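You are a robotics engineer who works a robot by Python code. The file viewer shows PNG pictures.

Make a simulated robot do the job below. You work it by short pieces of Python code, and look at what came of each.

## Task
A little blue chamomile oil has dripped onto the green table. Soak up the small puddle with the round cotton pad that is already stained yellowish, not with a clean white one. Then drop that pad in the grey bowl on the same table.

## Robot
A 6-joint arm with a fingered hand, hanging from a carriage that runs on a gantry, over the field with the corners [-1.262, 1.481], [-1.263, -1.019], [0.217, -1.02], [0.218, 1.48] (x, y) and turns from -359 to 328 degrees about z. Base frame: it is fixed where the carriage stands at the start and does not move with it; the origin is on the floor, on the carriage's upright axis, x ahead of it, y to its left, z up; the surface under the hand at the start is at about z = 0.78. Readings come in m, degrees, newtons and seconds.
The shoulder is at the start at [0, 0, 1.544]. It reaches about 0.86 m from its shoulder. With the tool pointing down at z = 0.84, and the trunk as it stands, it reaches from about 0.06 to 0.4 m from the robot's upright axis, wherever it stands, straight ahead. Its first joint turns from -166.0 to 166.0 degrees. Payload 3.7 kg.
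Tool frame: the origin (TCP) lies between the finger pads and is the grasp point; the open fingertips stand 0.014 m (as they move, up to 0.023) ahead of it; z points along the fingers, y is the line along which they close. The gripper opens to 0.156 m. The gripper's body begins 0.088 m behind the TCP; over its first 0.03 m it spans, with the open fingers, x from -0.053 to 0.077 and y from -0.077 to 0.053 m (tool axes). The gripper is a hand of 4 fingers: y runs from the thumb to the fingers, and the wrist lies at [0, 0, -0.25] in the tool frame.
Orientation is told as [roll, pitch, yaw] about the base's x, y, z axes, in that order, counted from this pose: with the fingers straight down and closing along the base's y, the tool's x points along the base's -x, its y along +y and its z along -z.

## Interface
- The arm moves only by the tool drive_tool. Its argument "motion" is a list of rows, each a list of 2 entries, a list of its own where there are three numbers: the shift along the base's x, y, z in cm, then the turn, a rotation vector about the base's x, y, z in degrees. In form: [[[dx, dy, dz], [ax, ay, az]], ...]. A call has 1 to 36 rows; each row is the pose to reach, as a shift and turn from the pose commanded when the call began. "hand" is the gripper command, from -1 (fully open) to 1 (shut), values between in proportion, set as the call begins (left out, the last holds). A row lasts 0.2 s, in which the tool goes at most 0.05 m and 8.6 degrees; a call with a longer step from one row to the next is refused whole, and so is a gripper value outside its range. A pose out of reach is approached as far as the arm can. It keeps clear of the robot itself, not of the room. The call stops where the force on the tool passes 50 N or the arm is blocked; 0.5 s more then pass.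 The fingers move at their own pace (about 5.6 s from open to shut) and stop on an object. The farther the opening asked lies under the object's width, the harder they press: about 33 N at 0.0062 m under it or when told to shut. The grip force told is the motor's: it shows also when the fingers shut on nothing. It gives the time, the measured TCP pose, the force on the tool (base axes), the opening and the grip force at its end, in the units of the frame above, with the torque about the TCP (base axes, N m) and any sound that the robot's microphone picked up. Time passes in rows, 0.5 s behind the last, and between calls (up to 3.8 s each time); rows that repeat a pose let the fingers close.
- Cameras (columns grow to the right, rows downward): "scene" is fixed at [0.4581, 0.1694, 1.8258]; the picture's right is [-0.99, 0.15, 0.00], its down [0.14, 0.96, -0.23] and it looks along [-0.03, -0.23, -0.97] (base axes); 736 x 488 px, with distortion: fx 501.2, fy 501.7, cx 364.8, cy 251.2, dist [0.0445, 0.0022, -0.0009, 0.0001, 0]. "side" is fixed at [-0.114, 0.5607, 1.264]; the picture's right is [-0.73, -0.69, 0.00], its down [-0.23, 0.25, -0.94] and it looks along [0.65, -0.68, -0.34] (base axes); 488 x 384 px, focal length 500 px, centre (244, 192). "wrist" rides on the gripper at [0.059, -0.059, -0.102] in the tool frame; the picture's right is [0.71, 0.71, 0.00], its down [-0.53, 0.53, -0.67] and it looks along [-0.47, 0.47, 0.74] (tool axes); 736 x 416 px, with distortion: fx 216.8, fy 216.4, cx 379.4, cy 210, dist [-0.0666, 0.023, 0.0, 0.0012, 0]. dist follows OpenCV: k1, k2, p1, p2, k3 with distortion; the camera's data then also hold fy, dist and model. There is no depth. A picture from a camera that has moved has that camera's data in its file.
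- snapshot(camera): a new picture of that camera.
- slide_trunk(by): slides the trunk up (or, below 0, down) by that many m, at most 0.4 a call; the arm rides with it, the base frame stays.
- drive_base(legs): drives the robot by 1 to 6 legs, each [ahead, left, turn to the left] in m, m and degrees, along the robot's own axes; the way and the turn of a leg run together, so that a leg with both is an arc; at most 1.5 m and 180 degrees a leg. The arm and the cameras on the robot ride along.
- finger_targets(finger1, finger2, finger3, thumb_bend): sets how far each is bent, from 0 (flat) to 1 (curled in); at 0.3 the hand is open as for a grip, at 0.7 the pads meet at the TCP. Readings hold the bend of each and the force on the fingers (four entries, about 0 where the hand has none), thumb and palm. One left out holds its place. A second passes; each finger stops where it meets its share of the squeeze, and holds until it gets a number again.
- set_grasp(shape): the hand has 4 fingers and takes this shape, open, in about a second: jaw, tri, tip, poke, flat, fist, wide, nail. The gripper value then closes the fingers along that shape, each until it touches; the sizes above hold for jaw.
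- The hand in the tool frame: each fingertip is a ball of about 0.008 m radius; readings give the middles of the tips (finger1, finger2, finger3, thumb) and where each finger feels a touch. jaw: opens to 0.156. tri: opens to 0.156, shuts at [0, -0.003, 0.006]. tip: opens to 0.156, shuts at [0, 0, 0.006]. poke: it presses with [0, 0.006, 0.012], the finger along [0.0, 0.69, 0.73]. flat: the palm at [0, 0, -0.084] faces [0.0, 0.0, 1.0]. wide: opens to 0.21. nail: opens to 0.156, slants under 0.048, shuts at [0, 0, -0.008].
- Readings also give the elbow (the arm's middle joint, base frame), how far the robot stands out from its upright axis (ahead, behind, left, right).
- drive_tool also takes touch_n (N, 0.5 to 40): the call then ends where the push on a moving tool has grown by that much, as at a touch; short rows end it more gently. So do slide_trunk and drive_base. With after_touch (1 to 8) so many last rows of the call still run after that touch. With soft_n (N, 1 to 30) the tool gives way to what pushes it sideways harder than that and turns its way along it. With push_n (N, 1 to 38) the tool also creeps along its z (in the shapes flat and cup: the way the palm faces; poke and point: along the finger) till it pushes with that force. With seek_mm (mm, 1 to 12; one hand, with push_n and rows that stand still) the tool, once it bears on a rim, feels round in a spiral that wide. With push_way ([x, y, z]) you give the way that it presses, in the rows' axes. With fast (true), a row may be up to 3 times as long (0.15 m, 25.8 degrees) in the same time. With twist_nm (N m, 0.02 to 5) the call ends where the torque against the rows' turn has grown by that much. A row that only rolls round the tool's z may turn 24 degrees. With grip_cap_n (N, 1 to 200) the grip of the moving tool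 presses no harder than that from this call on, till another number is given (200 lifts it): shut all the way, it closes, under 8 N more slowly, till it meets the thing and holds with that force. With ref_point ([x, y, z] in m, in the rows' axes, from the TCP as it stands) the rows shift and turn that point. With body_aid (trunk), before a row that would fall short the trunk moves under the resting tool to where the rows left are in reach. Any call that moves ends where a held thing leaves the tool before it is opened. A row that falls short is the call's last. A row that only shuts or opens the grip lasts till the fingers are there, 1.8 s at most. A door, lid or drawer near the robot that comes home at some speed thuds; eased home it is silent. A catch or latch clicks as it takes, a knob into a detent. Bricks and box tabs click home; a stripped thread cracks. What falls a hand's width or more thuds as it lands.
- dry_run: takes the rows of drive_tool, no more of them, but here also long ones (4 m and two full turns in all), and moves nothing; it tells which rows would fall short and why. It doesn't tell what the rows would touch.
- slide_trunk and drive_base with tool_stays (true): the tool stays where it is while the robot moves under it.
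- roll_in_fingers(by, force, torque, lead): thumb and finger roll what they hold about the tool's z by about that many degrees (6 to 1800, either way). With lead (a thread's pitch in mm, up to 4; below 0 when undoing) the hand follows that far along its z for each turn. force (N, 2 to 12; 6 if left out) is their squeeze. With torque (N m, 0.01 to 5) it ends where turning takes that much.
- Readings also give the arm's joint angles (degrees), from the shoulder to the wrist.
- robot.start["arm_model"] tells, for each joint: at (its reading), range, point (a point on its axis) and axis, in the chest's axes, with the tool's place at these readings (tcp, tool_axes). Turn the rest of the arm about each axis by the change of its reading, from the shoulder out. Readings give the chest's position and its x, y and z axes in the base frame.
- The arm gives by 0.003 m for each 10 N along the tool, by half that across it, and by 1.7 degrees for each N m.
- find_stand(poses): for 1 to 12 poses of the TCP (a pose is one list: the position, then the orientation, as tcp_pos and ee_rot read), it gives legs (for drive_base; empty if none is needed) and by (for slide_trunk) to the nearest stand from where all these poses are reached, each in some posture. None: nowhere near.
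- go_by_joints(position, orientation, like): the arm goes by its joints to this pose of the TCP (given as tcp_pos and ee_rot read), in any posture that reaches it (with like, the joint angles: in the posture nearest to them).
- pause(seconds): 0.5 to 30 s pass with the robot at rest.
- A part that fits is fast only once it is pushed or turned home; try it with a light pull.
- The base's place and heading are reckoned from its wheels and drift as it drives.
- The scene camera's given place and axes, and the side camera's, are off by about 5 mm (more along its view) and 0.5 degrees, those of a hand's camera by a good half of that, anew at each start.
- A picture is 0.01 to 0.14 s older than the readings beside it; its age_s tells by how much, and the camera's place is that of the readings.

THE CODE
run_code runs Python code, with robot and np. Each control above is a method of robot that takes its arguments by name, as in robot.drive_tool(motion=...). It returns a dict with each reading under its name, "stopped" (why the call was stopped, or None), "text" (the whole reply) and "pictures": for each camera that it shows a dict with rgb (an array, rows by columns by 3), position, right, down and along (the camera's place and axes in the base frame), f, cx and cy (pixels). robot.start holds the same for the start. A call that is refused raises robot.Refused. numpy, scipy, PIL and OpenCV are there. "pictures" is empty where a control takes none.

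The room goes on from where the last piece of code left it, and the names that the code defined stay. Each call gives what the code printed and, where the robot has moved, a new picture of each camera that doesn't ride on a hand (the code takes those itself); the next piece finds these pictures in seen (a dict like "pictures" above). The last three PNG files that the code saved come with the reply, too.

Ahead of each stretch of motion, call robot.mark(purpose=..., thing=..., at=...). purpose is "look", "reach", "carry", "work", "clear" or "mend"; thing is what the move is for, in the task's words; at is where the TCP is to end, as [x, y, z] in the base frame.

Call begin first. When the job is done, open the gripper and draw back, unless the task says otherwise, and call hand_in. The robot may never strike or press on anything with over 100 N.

Request:
begin()

```text
The code runs in /workdir/runs/start0.
clock: 0.0
tcp_pos: [0.4992, 0.0863, 1.1346]
ee_rot: [0.0, 0.0, 0.0]
ft_force: [-0.1, 0.6, 0.2]
ft_torque: [0.0, 0.0, -0.02]
gripper_width: 0.156
finger_force: 0.2
shape: jaw
bend: [0.3, 0.3, 0.3, 0.3]
finger forces: [0.0, 0.0, 0.1, 0.1, 0.1, 0.1]
fingertips: [[0.0855, -0.0002, 0.0063], [-0.0004, 0.086, 0.0061], [-0.0856, 0.0001, 0.0059], [0.0007, -0.0859, 0.0063]]
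joint angles: [-9.8, 41.0, 0.0, 72.7, 0.0, -113.7, -80.2]
elbow: [0.2458, 0.0413, 1.3094]
trunk travel left (down, up): [-0.611, 0.068]
robot x, y, heading: [0.0039, -0.0008, 0.2]
stands out: [0.594, 0.094, 0.181, 0.094]
chest position: [-0.0001, -0.0007, 1.5434]
chest axes: [[1.0, 0.0, 0.0], [0.0, 1.0, 0.0], [0.0, 0.0, 1.0]]
at 0 s; pictures: scene, side
```

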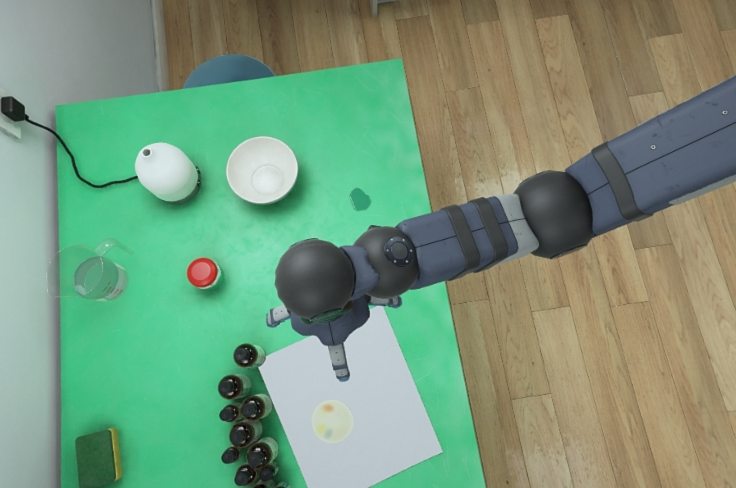

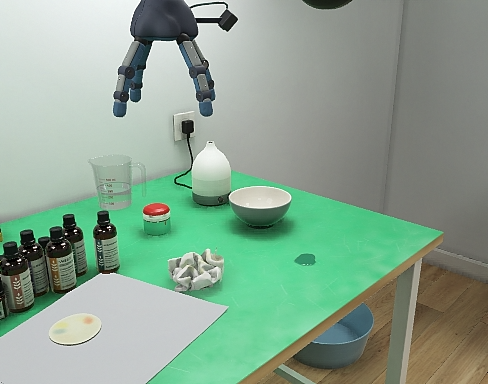

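```python
from PIL import Image
import cv2
print(robot.start.keys())
print(robot.start['arm_model'])
P={}
for c in ['scene','side','wrist']:
    r=robot.snapshot(camera=c)
    P[c]=r['pictures'][c]
    print({k:v for k,v in P[c].items() if k!='rgb'})
    im=Image.fromarray(P[c]['rgb']); im.resize((im.width*2,im.height*2),Image.LANCZOS).save(c+'.png')
```

```text
dict_keys(['stopped', 'text', 'clock', 'tcp_pos', 'ee_rot', 'ft_force', 'ft_torque', 'gripper_width', 'finger_force', 'shape', 'bend', 'finger forces', 'fingertips', 'joint angles', 'elbow', 'trunk travel left (down, up)', 'robot x, y, heading', 'stands out', 'chest position', 'chest axes', 'pictures', 'arm_model'])
{'at': [-9.82, 41.04, 0.0, 72.7, -0.03, -113.74, -80.15], 'range': [[-164.0, 164.0], [-66.0, 124.0], [0.0, 0.0], [2.0, 147.0], [-84.0, 84.0], [-115.0, 115.0], [-172.0, 172.0]], 'point': [[0.0, 0.0, 0.0984], [0.0, 0.0, 0.0], [0.0659, 0.0114, -0.0768], [0.2457, 0.0425, -0.2329], [0.4332, 0.075, -0.1876], [0.4992, 0.0864, -0.1581], [0.4992, 0.0864, -0.2281]], 'axis': [[0.0, 0.0, -1.0], [0.1705, -0.9854, 0.0], [0.0, 0.0, 0.0], [0.1705, -0.9854, 0.0], [0.3967, 0.0687, -0.9154], [0.1711, -0.9853, 0.0002], [0.0, -0.0002, -1.0]], 'slides': [False, False, False, False, False, False, False], 'tcp': [0.4992, 0.0864, -0.4085], 'tool_axes': [[-1.0, 0.0, 0.0], [0.0, 1.0, -0.0002], [0.0, -0.0002, -1.0]]}
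{'position': array([0.4581, 0.1694, 1.8258]), 'right': array([-0.9891,  0.147 ,  0.    ]), 'down': array([ 0.143 ,  0.9626, -0.2301]), 'along': array([-0.0338, -0.2276, -0.9732]), 'f': 501.2, 'cx': 364.8, 'cy': 251.2, 'fy': 501.7, 'dist': array([ 0.0445,  0.0022, -0.0009,  0.0001,  0.    ]), 'model': 'radial', 'age_s': 0.034}
{'position': array([-0.114 ,  0.5607,  1.264 ]), 'right': array([-0.7265, -0.6872,  0.    ]), 'down': array([-0.2346,  0.248 , -0.9399]), 'along': array([ 0.6459, -0.6828, -0.3414]), 'f': 500.0, 'cx': 244.0, 'cy': 192.0, 'age_s': 0.028}
{'position': array([0.44  , 0.0268, 1.2375]), 'right': array([-7.073e-01,  7.069e-01,  7.000e-04]), 'down': array([0.5264, 0.5261, 0.6679]), 'along': array([ 0.4717,  0.4728, -0.7443]), 'f': 216.8, 'cx': 379.4, 'cy': 210.0, 'fy': 216.4, 'dist': array([-0.0666,  0.023 ,  0.    ,  0.0012,  0.    ]), 'model': 'radial', 'age_s': 0.037}
at 0 s; pictures: scene.png, side.png, wrist.png
```

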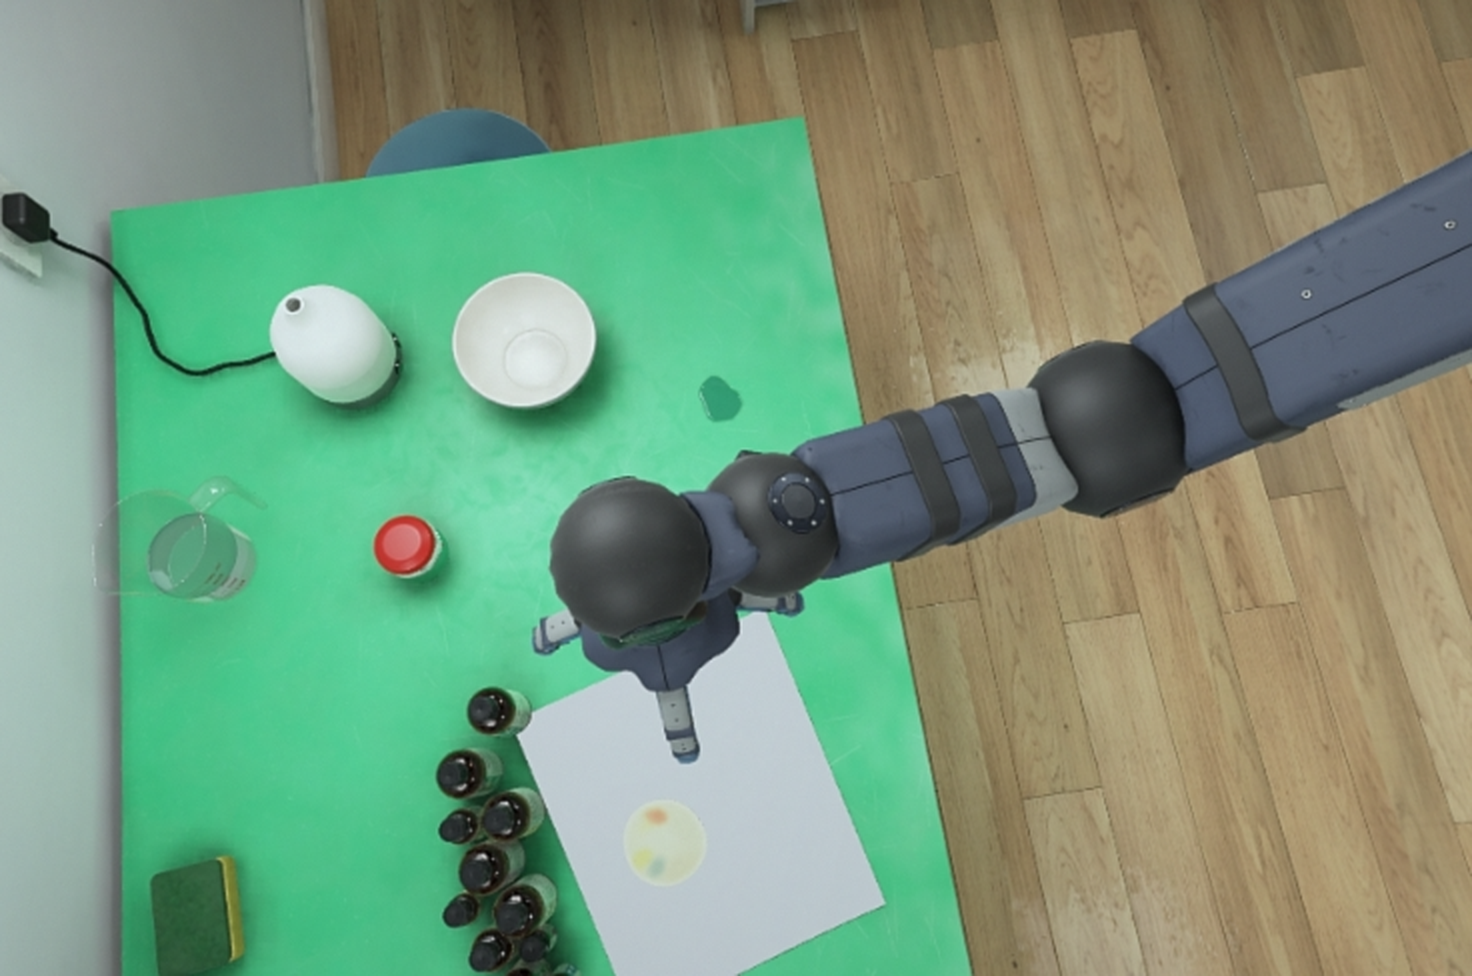

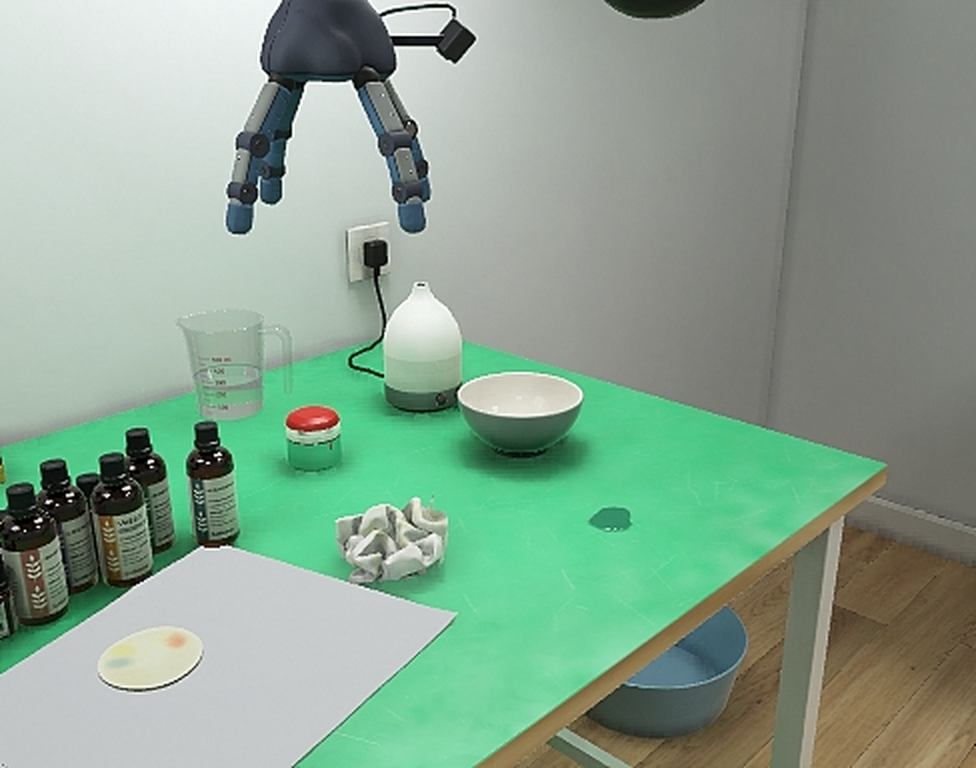

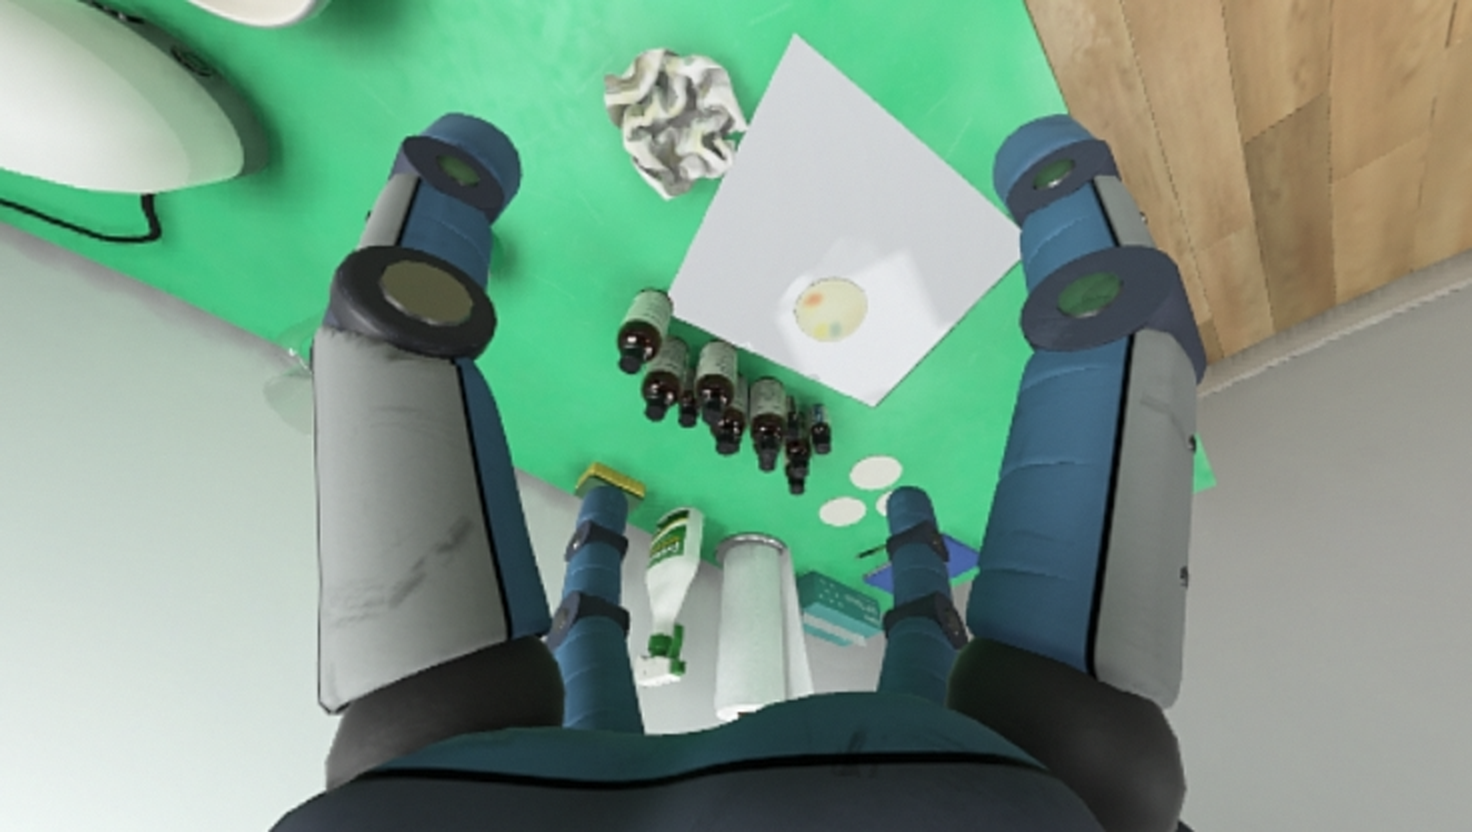

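```python
def ray(p,u,v):
    K=np.array([[p['f'],0,p['cx']],[0,p.get('fy',p['f']),p['cy']],[0,0,1]])
    d=p.get('dist',np.zeros(5))
    x,y=cv2.undistortPoints(np.array([[[u,v]]],float),K,np.array(d))[0,0]
    r=x*p['right']+y*p['down']+p['along']
    return np.array(p['position']),r/np.linalg.norm(r)
def onz(p,u,v,z):
    o,r=ray(p,u,v); return o+r*(z-o[2])/r[2]
def proj(p,X):
    X=np.atleast_2d(X)-p['position']
    c=np.stack([X@p['right'],X@p['down'],X@p['along']],1)
    K=np.array([[p['f'],0,p['cx']],[0,p.get('fy',p['f']),p['cy']],[0,0,1]])
    return cv2.projectPoints(c,np.zeros(3),np.zeros(3),K,np.array(p.get('dist',np.zeros(5))))[0][:,0]
def tri(obs):
    A=np.zeros((3,3));b=np.zeros(3)
    for p,u,v in obs:
        o,r=ray(p,u,v);M=np.eye(3)-np.outer(r,r);A+=M;b+=M@o
    X=np.linalg.solve(A,b)
    return X,[np.round(proj(p,X)[0]-[u,v],1) for p,u,v in obs]
np.set_printoptions(precision=4,suppress=True)
S,D,W=P['scene'],P['side'],P['wrist']
print('pad',tri([(S,332.3,421.3),(D,75,328.7),(W,415.3,154.7)]))
print('red',tri([(S,328,408),(D,88,319.7),(W,406.5,149.5)]))
print('puddle',tri([(S,359.7,199),(D,305,259)]))
print('corner',tri([(S,402,58.5),(D,443,232.5)]))
print('paper',tri([(S,258,367),(D,112,272.5)]))
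print('paper',tri([(W,397.5,16.5),(D,228,306.5)]))
print('bowl rim',tri([(S,262.3,170),(D,260,197.3)]))
print('wad',tri([(W,337,60),(D,196,270)]))
print('bottle top',tri([(S,243,355),(D,102.5,212),(W,315,182)]))
def crop(p,x0,y0,x1,y1,s,name):
    im=Image.fromarray(p['rgb']).crop((x0,y0,x1,y1)); im.resize((im.width*s,im.height*s),Image.BICUBIC).save(name)
crop(S,200,320,460,488,5,'a.png')
crop(D,30,295,130,365,12,'b.png')
crop(S,320,160,400,240,10,'c.png')
```

```text
pad (array([0.5423, 0.2545, 0.7873]), [array([-3.6, -0.4]), array([1.6, 0.4]), array([ 2.9, -0.4])])
red (array([0.5473, 0.2288, 0.7896]), [array([-3.5, -0.2]), array([1.3, 0.1]), array([ 2.9, -0.7])])
puddle (array([ 0.4184, -0.1873,  0.7896]), [array([-0.9,  1.3]), array([ 1.6, -0.4])])
corner (array([ 0.2711, -0.5135,  0.7866]), [array([-0.8,  0.9]), array([ 1.1, -0.4])])
paper (array([0.6639, 0.1233, 0.7889]), [array([ 2.3, -4.6]), array([-5.3,  0.3])])
paper (array([0.4141, 0.0415, 0.786 ]), [array([-0. ,  0.5]), array([ 0.3, -0. ])])
bowl rim (array([ 0.6087, -0.2585,  0.8544]), [array([-0.2,  0.2]), array([ 0.2, -0. ])])
wad (array([0.5267, 0.012 , 0.8021]), [array([0.2, 1.7]), array([1.3, 0.1])])
bottle top (array([0.6762, 0.1082, 0.9086]), [array([-4. , -1.1]), array([ 1.7, -0.6]), array([ 4.5, -0.6])])
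at 0 s; pictures: a.png, b.png, c.png
```

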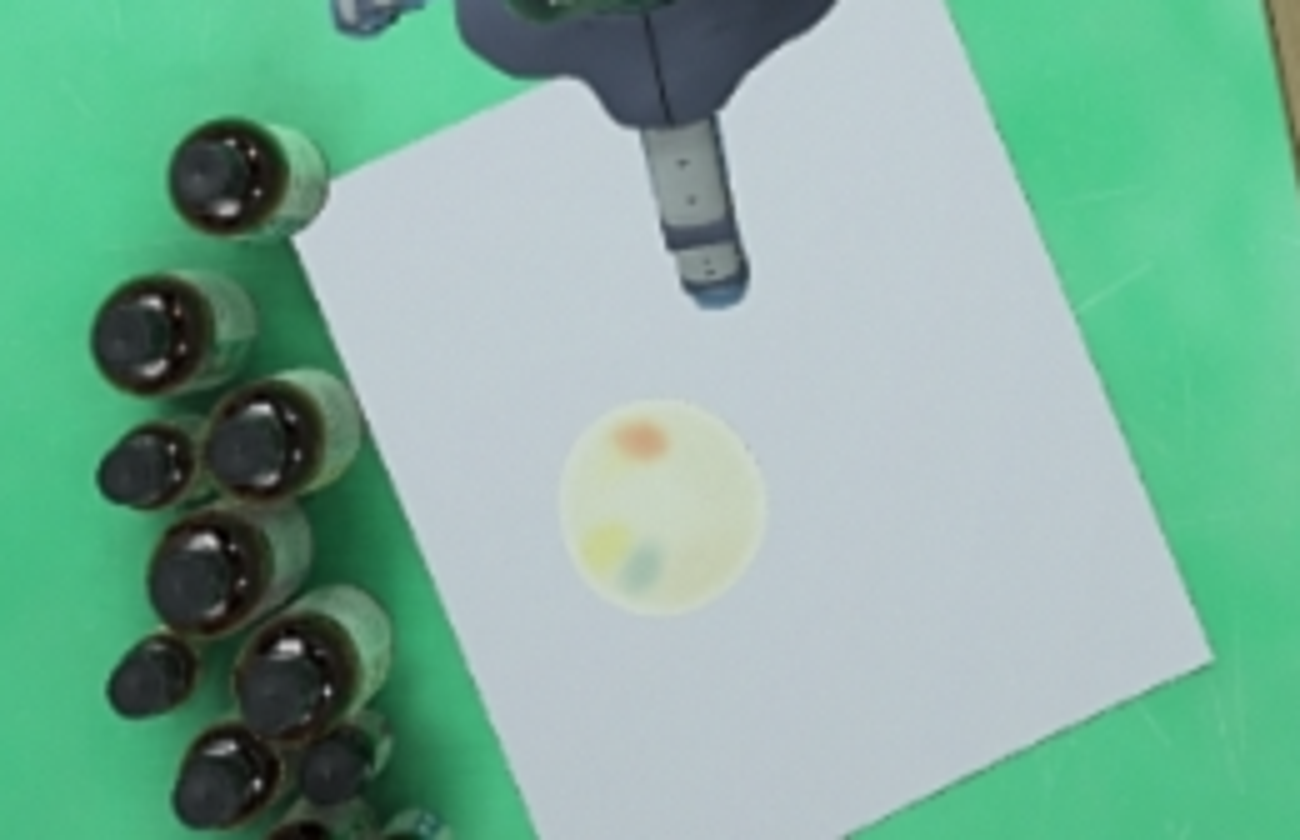

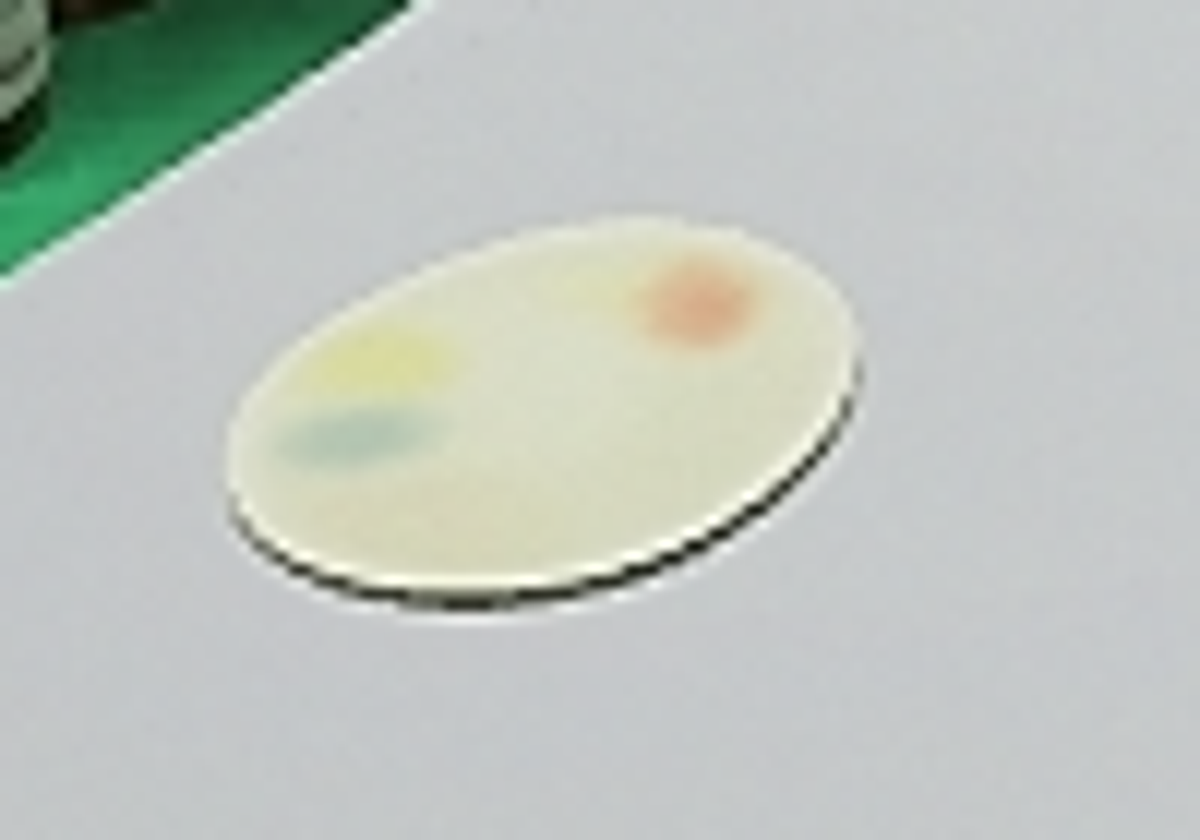

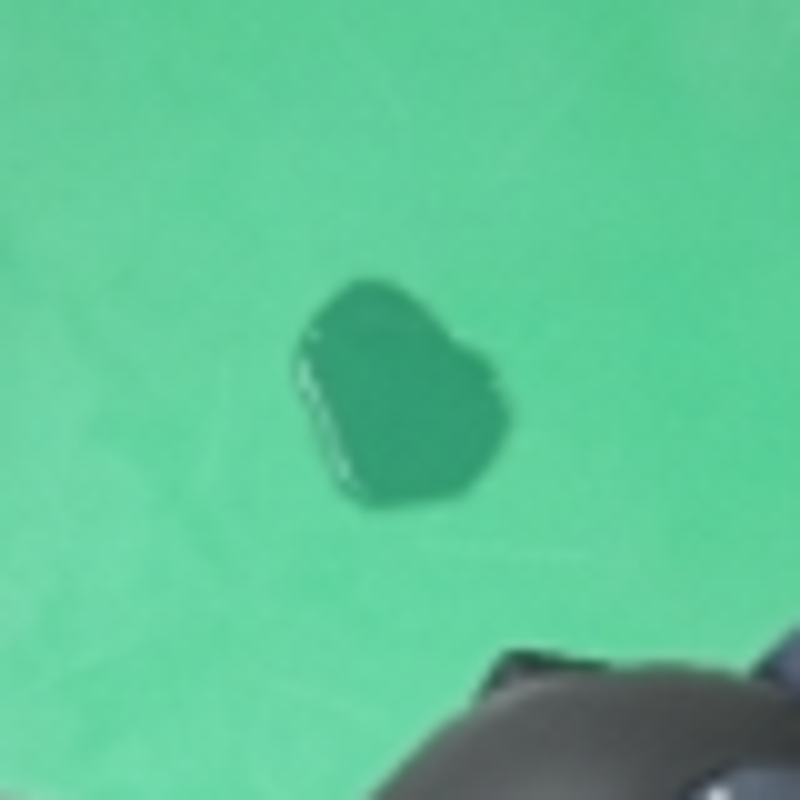

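```python
zt=0.787
for n,(u,v) in dict(padL=(311.5,421),padR=(353,421),padT=(332,399.5),padB=(332,442.5),pudL=(349,196),pudR=(371,201),pudT=(356.5,187.5),pudB=(358,210.5),pap1=(258,367),pap2=(442.5,451.5),pap3=(308,487),diff=(177,182)).items():
    print(n,onz(S,u,v,zt))
for u,v in [(243,354),(227,387),(250,409),(239,436),(255,458),(266,473)]:
    print('cap',onz(S,u,v,0.908))
for u,v in [(226.5,170),(298,170),(262,136),(262,204)]:
    print('rim',onz(S,u,v,0.854))
print('pad by cam',onz(S,332.3,421.3,zt+.003),onz(D,75,328,zt+.003),onz(W,415.3,154.7,zt+.003))
print(robot.find_stand(poses=[[0.542,0.254,0.80,0,0,-70],[0.542,0.254,0.91,0,0,-70],[0.418,-0.187,0.80,0,0,-70],[0.418,-0.187,0.88,0,0,-70]])['text'])
print(robot.find_stand(poses=[[0.542,0.254,0.80,0,0,-70],[0.542,0.254,0.91,0,0,-70],[0.418,-0.187,0.80,0,0,-70],[0.418,-0.187,0.88,0,0,-70],[0.609,-0.258,0.87,0,0,-70],[0.609,-0.258,0.92,0,0,-70]])['text'])
print(robot.dry_run(motion=[[[-3.7*t,1.8*t,-8*t],[0,0,-70*t]] for t in np.linspace(0.1,1,10)])['text'])
crop(W,290,10,480,280,4,'a.png')
```

```text
padL [0.5758 0.2496 0.787 ]
padR [0.4953 0.2617 0.787 ]
padT [0.5308 0.2157 0.787 ]
padB [0.5412 0.2946 0.787 ]
pudL [ 0.438  -0.2011  0.787 ]
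pudR [ 0.3921 -0.1827  0.787 ]
pudT [ 0.419  -0.2181  0.787 ]
pudB [ 0.4233 -0.1654  0.787 ]
pap1 [0.6697 0.1315 0.787 ]
pap2 [0.3319 0.3418 0.787 ]
pap3 [0.5964 0.3658 0.787 ]
diff [ 0.8051 -0.2872  0.787 ]
cap [0.6693 0.1094 0.908 ]
cap [0.7019 0.1617 0.908 ]
cap [0.6654 0.2045 0.908 ]
cap [0.6879 0.2455 0.908 ]
cap [0.664  0.2846 0.908 ]
cap [0.6478 0.3108 0.908 ]
rim [ 0.6811 -0.2696  0.854 ]
rim [ 0.5356 -0.2485  0.854 ]
rim [ 0.6011 -0.3347  0.854 ]
rim [ 0.6166 -0.186   0.854 ]
pad by cam [0.5353 0.256  0.79  ] [0.5431 0.2566 0.79  ] [0.5469 0.2492 0.79  ]
legs: [[0.2141, 0.0751, 0.0]]
by: -0.1
legs: [[0.214, 0.0001, 0.0]]
by: -0.1
every row is in reach
fingertips at the last pose, as now bent (base frame): [[0.433, 0.185, 1.049], [0.543, 0.134, 1.049], [0.492, 0.024, 1.049], [0.381, 0.075, 1.049]]
at 0 s; pictures: scene, side, a.png
```

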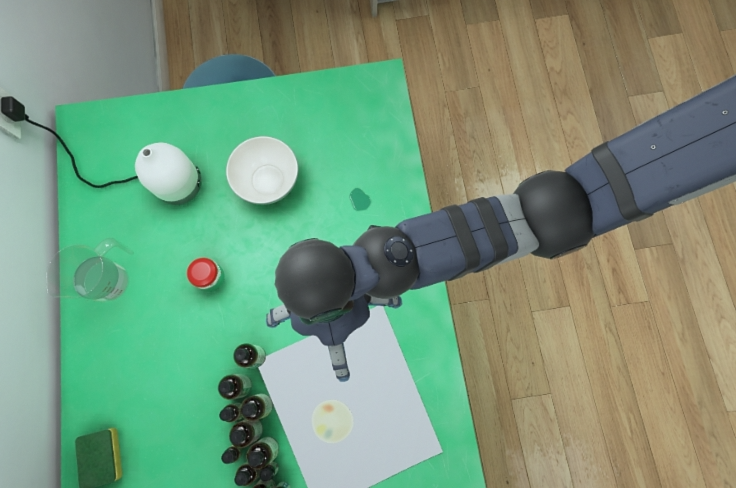

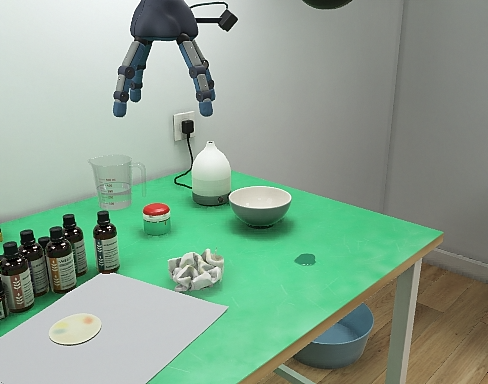

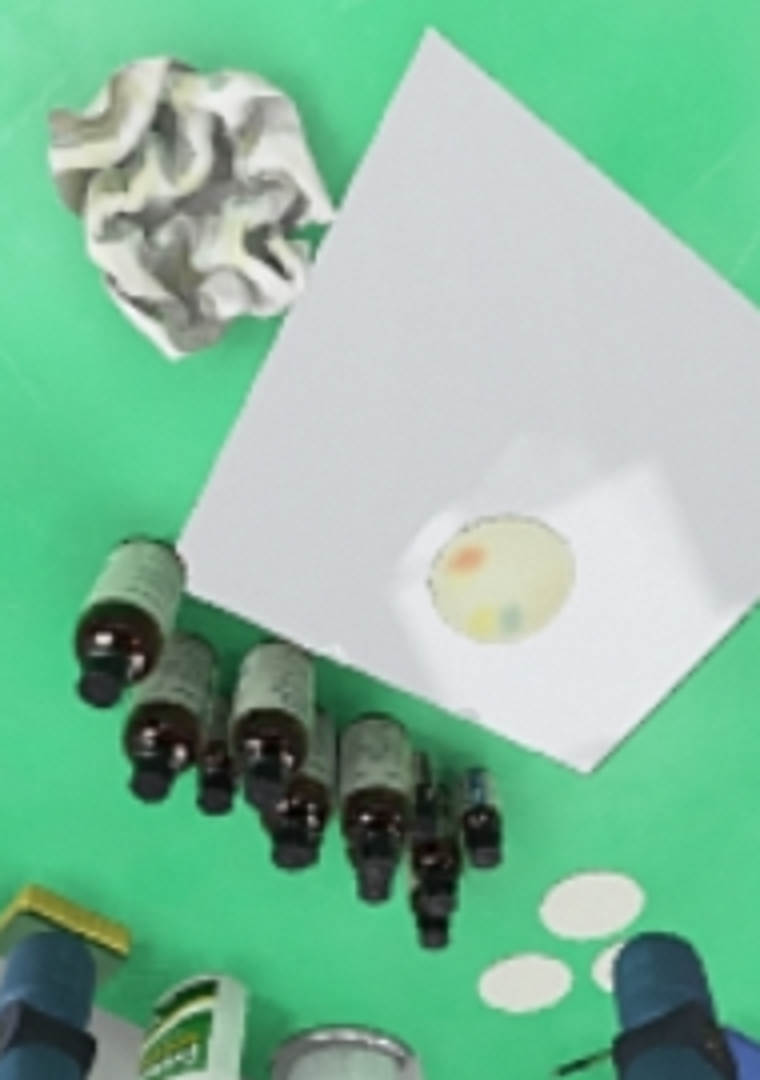

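```python
def ease(n):
    t=np.arange(1,n+1)/n
    return 0.5*(t+ (3*t**2-2*t**3))
def show(r,keys=('stopped','clock','tcp_pos','ee_rot','ft_force','gripper_width','finger_force','finger forces','bend','fingertips','joint angles','robot x, y, heading','chest position')):
    print({k:r.get(k) for k in keys})
robot.mark(purpose='reach',thing='stained cotton pad',at=[0.542,0.254,0.805])
r=robot.set_grasp(shape='tip'); show(r)
r=robot.drive_base(legs=[[0.08,0.15,0]]); show(r)
if not r['stopped']:
    p=np.array(r['tcp_pos']); d=(np.array([0.541,0.254,1.05])-p)*100
    rows=[[list(d*t),[0,0,(-70-r['ee_rot'][2])*t]] for t in ease(11)]
    r=robot.drive_tool(motion=rows,hand=0.487); show(r)
    if not r['stopped']:
        r=robot.slide_trunk(by=-0.17); show(r)
def snap(c,name=None,s=2):
    q=robot.snapshot(camera=c); p=q['pictures'][c]
    im=Image.fromarray(p['rgb']); im.resize((im.width*s,im.height*s),Image.LANCZOS).save((name or c)+'.png')
    return p
W1=snap('wrist')
print(r['text'])
```

```text
{'stopped': None, 'clock': 0.9, 'tcp_pos': [0.4992, 0.0863, 1.1346], 'ee_rot': [0.0, 0.0, 0.0], 'ft_force': [0.4, 1.4, 0.2], 'gripper_width': 0.1561, 'finger_force': 0.0, 'finger forces': [0.0, 0.0, 0.0, 0.0, 0.0, 0.0], 'bend': [0.08, 0.3, 0.08, 0.21], 'fingertips': [[0.1128, 0.0, -0.0092], [-0.0004, 0.086, 0.0061], [-0.1125, -0.0001, -0.0089], [0.0007, -0.0859, 0.0063]], 'joint angles': [-9.8, 41.0, 0.0, 72.7, 0.0, -113.7, -80.2], 'robot x, y, heading': [0.0039, -0.0008, 0.2], 'chest position': [-0.0001, -0.0007, 1.5434]}
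{'stopped': None, 'clock': 2.5, 'tcp_pos': [0.5777, 0.2355, 1.1353], 'ee_rot': [0.0, 0.0, 0.0], 'ft_force': [-0.4, -0.1, 0.0], 'gripper_width': 0.1555, 'finger_force': 0.1, 'finger forces': [0.1, 0.1, 0.1, 0.1, 0.0, 0.1], 'bend': [0.01, 0.3, 0.01, 0.3], 'fingertips': [[0.1148, 0.0, -0.0104], [-0.0004, 0.086, 0.0061], [-0.1143, 0.0, -0.0106], [0.0007, -0.0859, 0.0063]], 'joint angles': [-9.8, 41.1, 0.0, 72.7, -0.1, -113.8, -80.1], 'robot x, y, heading': [0.0774, 0.1501, 0.0], 'chest position': [0.0793, 0.1493, 1.5444]}
{'stopped': None, 'clock': 5.3, 'tcp_pos': [0.5415, 0.2549, 1.0515], 'ee_rot': [0.1, 0.0, -69.9], 'ft_force': [0.0, -0.1, 0.2], 'gripper_width': 0.0393, 'finger_force': 0.1, 'finger forces': [0.1, 0.0, 0.0, 0.1, 0.1, 0.0], 'bend': [0.05, 0.62, 0.05, 0.59], 'fingertips': [[0.1135, -0.0005, -0.0113], [0.0005, 0.0243, 0.006], [-0.1143, -0.0001, -0.0101], [0.0006, -0.028, 0.0061]], 'joint angles': [-12.7, 31.5, 0.0, 72.1, 0.1, -103.4, -7.4], 'robot x, y, heading': [0.0783, 0.1504, 0.0], 'chest position': [0.0779, 0.1485, 1.5439]}
{'stopped': None, 'clock': 7.7, 'tcp_pos': [0.5408, 0.2555, 0.8808], 'ee_rot': [0.1, 0.0, -69.8], 'ft_force': [-0.2, 0.7, -0.4], 'gripper_width': 0.0401, 'finger_force': 0.1, 'finger forces': [0.0, 0.0, 0.0, 0.0, 0.0, 0.0], 'bend': [0.05, 0.6, 0.05, 0.6], 'fingertips': [[0.1135, -0.0005, -0.0113], [0.0, 0.028, 0.0059], [-0.1143, -0.0001, -0.0101], [0.0006, -0.028, 0.0061]], 'joint angles': [-12.7, 31.5, 0.0, 72.3, 0.0, -103.7, -7.4], 'robot x, y, heading': [0.0783, 0.1504, 0.0], 'chest position': [0.0789, 0.1493, 1.3726]}
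clock: 7.7
tcp_pos: [0.5408, 0.2555, 0.8808]
ee_rot: [0.1, 0.0, -69.8]
ft_force: [-0.2, 0.7, -0.4]
ft_torque: [0.03, -0.02, -0.01]
gripper_width: 0.0401
finger_force: 0.1
shape: tip
bend: [0.05, 0.6, 0.05, 0.6]
finger forces: [0.0, 0.0, 0.0, 0.0, 0.0, 0.0]
fingertips: [[0.1135, -0.0005, -0.0113], [0.0, 0.028, 0.0059], [-0.1143, -0.0001, -0.0101], [0.0006, -0.028, 0.0061]]
joint angles: [-12.7, 31.5, 0.0, 72.3, 0.0, -103.7, -7.4]
elbow: [0.2813, 0.1948, 1.1035]
trunk travel left (down, up): [-0.441, 0.238]
robot x, y, heading: [0.0783, 0.1504, 0.0]
stands out: [0.53, 0.094, 0.225, 0.094]
chest position: [0.0789, 0.1493, 1.3726]
chest axes: [[1.0, 0.0, -0.0001], [0.0, 1.0, 0.0], [0.0001, 0.0, 1.0]]
at 8 s; pictures: scene, side, wrist.png
```

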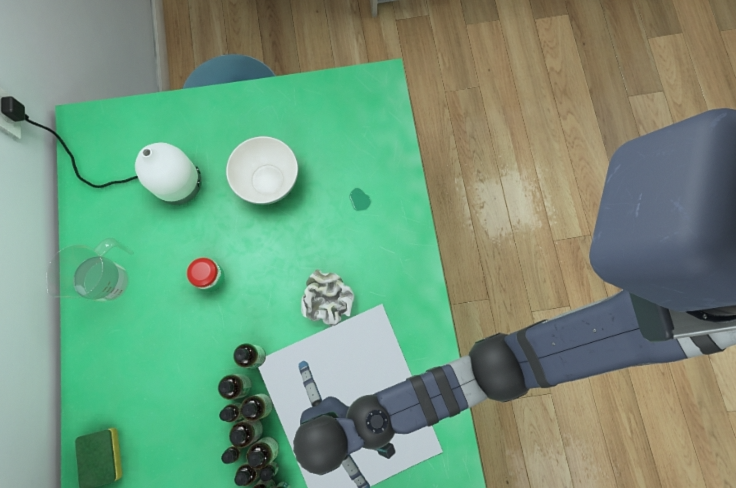

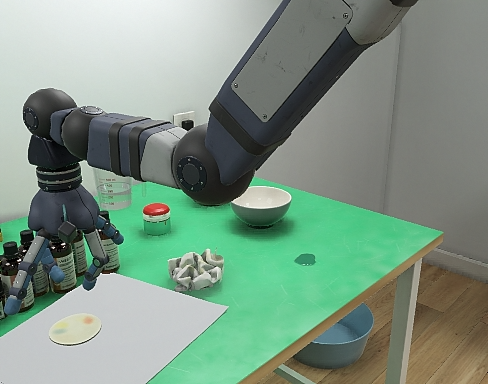

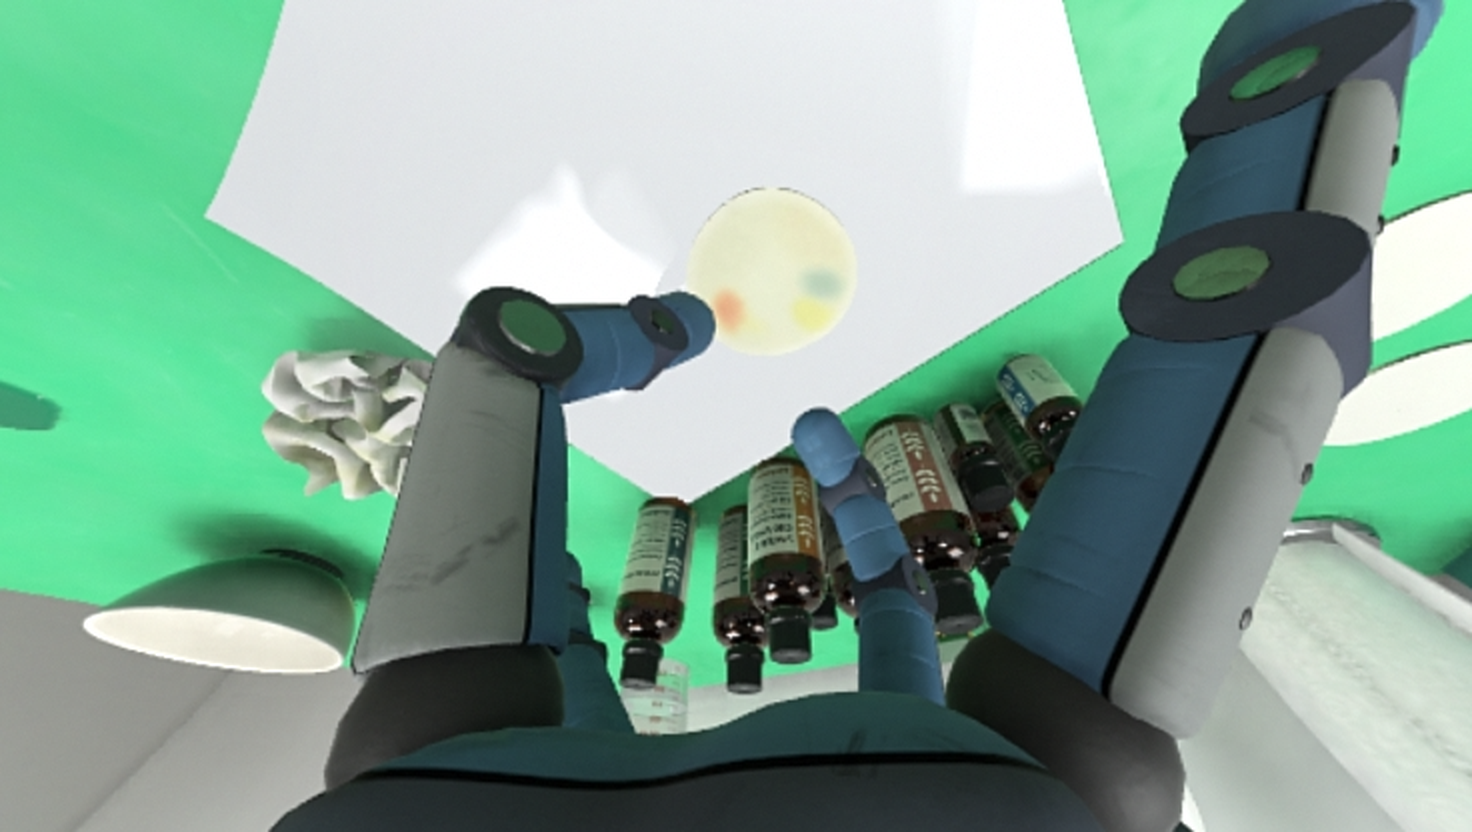

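```python
from scipy.spatial.transform import Rotation as Ro
from scipy.optimize import least_squares
def Rtool(r):
    return Ro.from_euler('xyz',r['ee_rot'],degrees=True).as_matrix()@np.diag([-1,1,-1])
def tips(r):
    return np.array(r['tcp_pos'])+np.array(r['fingertips'])@Rtool(r).T
print(proj(W1,tips(r))*2+0.5)
print(proj(W,tips(robot.start))*2+0.5)
im=W1['rgb'].astype(int)
m=((im[...,0]-im[...,2])>8)&(im[...,0]>150)
mm=np.zeros_like(m);mm[85:185,335:440]=m[85:185,335:440]
cs,_=cv2.findContours(mm.astype(np.uint8),cv2.RETR_EXTERNAL,cv2.CHAIN_APPROX_NONE)
c=cv2.convexHull(max(cs,key=len))[:,0]
for z in (0.785,0.79,0.795):
    X=np.array([onz(W1,u,v,z) for u,v in c])[:,:2]
    f=least_squares(lambda q:np.linalg.norm(X-q[:2],axis=1)-q[2],[.54,.25,.04],loss='soft_l1',f_scale=.0005)
    print(z,f.x,np.abs(f.fun).max())
print(tri([(W,397.5,16.5),(W1,102.5,108),(D,228,306.5)]))
print(tri([(W,437.2,202.7),(W1,561.5,120)]))
print(tri([(W,406.3,149),(W1,363.5,155.5)]))
for u,v in [(640,682),(745,686),(790,655),(958,622)]:
    print('cap',onz(W1,u/2,v/2,0.908))
def overlay(p,pts,box,s,name):
    im=Image.fromarray(p['rgb']).crop(box); a=np.array(im.resize((im.width*s,im.height*s),Image.BICUBIC))
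    for u,v in proj(p,pts):
        cv2.circle(a,(int((u+.5-box[0])*s),int((v+.5-box[1])*s)),4,(255,0,0),-1)
    Image.fromarray(a).save(name)
overlay(W1,np.vstack([tips(r),[[.5408,.2555,.79]]]),(300,80,470,250),6,'a.png')
overlay(seen['side'],np.vstack([tips(r),[[.5408,.2555,.79]]]),(0,200,160,360),6,'b.png')
```

```text
[[1244.3462   64.3303]
 [ 816.9331  433.9872]
 [ 566.2378  565.8846]
 [ 690.5427  331.5812]]
[[1020.8009  180.8263]
 [ 905.7052  505.1124]
 [ 613.4507  504.7437]
 [ 499.4642  178.4214]]
0.785 [0.5478 0.2584 0.0408] 0.0013650648360606227
0.79 [0.5457 0.2592 0.0398] 0.0013307445379523858
0.795 [0.5436 0.2601 0.0387] 0.0012963774323607319
(array([0.4133, 0.0422, 0.785 ]), [array([0.6, 0.5]), array([0. , 2.4]), array([0.4, 0.8])])
(array([0.6015, 0.4191, 0.7738]), [array([0.1, 0.8]), array([-2.6, -0.9])])
(array([0.556 , 0.2301, 0.7771]), [array([-0.1,  0.2]), array([-0.3, -0.4])])
cap [0.6709 0.1246 0.908 ]
cap [0.6994 0.1734 0.908 ]
cap [0.6665 0.2131 0.908 ]
cap [0.6636 0.2896 0.908 ]
at 8 s; pictures: a.png, b.png
```

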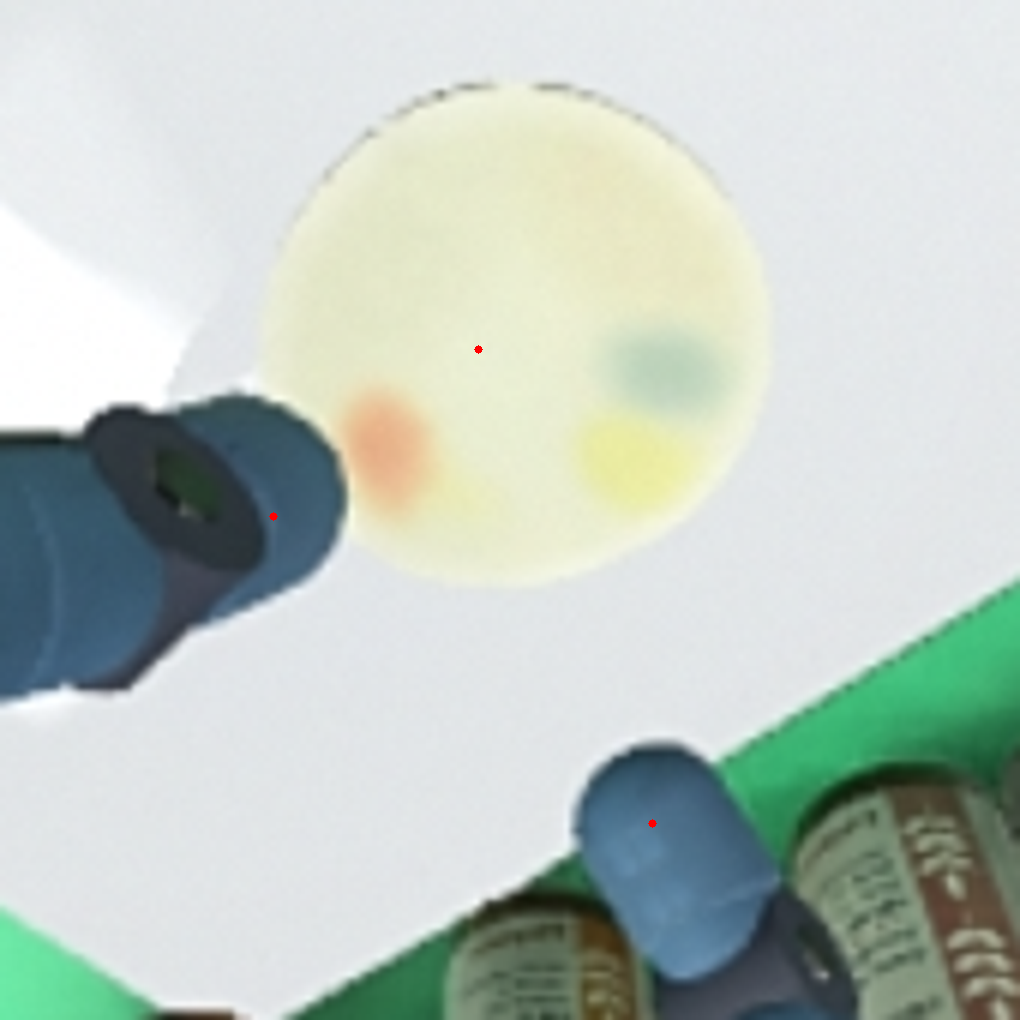

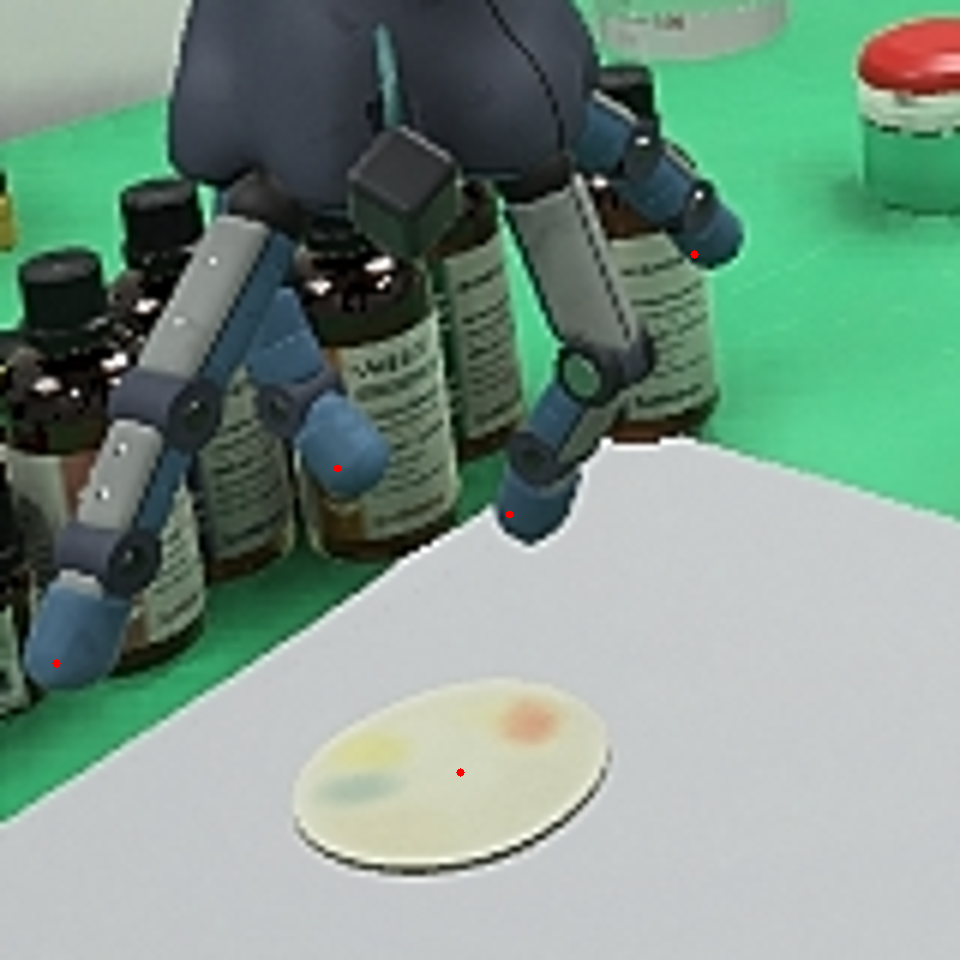

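```python
robot.mark(purpose='reach',thing='stained cotton pad',at=[0.5473,0.2585,0.800])
p=np.array(r['tcp_pos']); d=(np.array([0.5473,0.2585,0.813])-p)*100
rows=[[[d[0]*min(1,1.3*t),d[1]*min(1,1.3*t),d[2]*t],[0,0,0]] for t in ease(5)]
r=robot.drive_tool(motion=rows); show(r)
r=robot.drive_tool(motion=[[[0,0,-0.2*i],[0,0,0]] for i in range(1,13)],touch_n=2.5); print(r['text'])
W2=snap('wrist')
D2=robot.snapshot(camera='side')['pictures']['side']; crop(D2,0,240,160,384,6,'b.png')
```

```text
{'stopped': None, 'clock': 9.1, 'tcp_pos': [0.5476, 0.257, 0.8137], 'ee_rot': [0.1, 0.0, -69.8], 'ft_force': [-0.2, -0.4, 0.4], 'gripper_width': 0.0401, 'finger_force': 0.0, 'finger forces': [0.0, 0.0, 0.0, 0.0, 0.1, 0.0], 'bend': [0.05, 0.6, 0.05, 0.6], 'fingertips': [[0.1135, -0.0005, -0.0113], [0.0, 0.028, 0.0059], [-0.1143, -0.0001, -0.0101], [0.0006, -0.028, 0.0061]], 'joint angles': [-12.9, 33.6, 0.0, 53.9, 0.0, -87.4, -7.2], 'robot x, y, heading': [0.0783, 0.1504, 0.0], 'chest position': [0.0792, 0.1493, 1.3731]}
clock: 11.6
tcp_pos: [0.5482, 0.2566, 0.7965]
ee_rot: [0.1, 0.0, -69.8]
ft_force: [-0.4, -0.2, 1.0]
ft_torque: [0.01, 0.01, 0.01]
gripper_width: 0.041
finger_force: 0.1
shape: tip
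bend: [0.05, 0.6, 0.05, 0.59]
finger forces: [0.1, 0.0, 0.0, 0.0, 0.1, 0.0]
fingertips: [[0.1135, -0.0005, -0.0113], [0.0, 0.028, 0.0059], [-0.1143, -0.0001, -0.0101], [0.0006, -0.028, 0.0061]]
joint angles: [-12.9, 34.5, 0.0, 48.7, -0.1, -83.1, -7.1]
elbow: [0.2913, 0.2012, 1.1149]
joints allow a turn about the tool's z of: [180.0, -170.0]
trunk travel left (down, up): [-0.441, 0.238]
robot x, y, heading: [0.0783, 0.1504, 0.0]
stands out: [0.537, 0.094, 0.228, 0.094]
chest position: [0.0792, 0.1493, 1.3731]
chest axes: [[1.0, 0.0, 0.0001], [0.0, 1.0, 0.0], [-0.0001, 0.0, 1.0]]
stopped in row 10: the force on the tool changed by as much as was asked; the commanded pose now lies on the row's line, as far along as the tool got
at 12 s; pictures: scene, side, wrist.png, b.png
```

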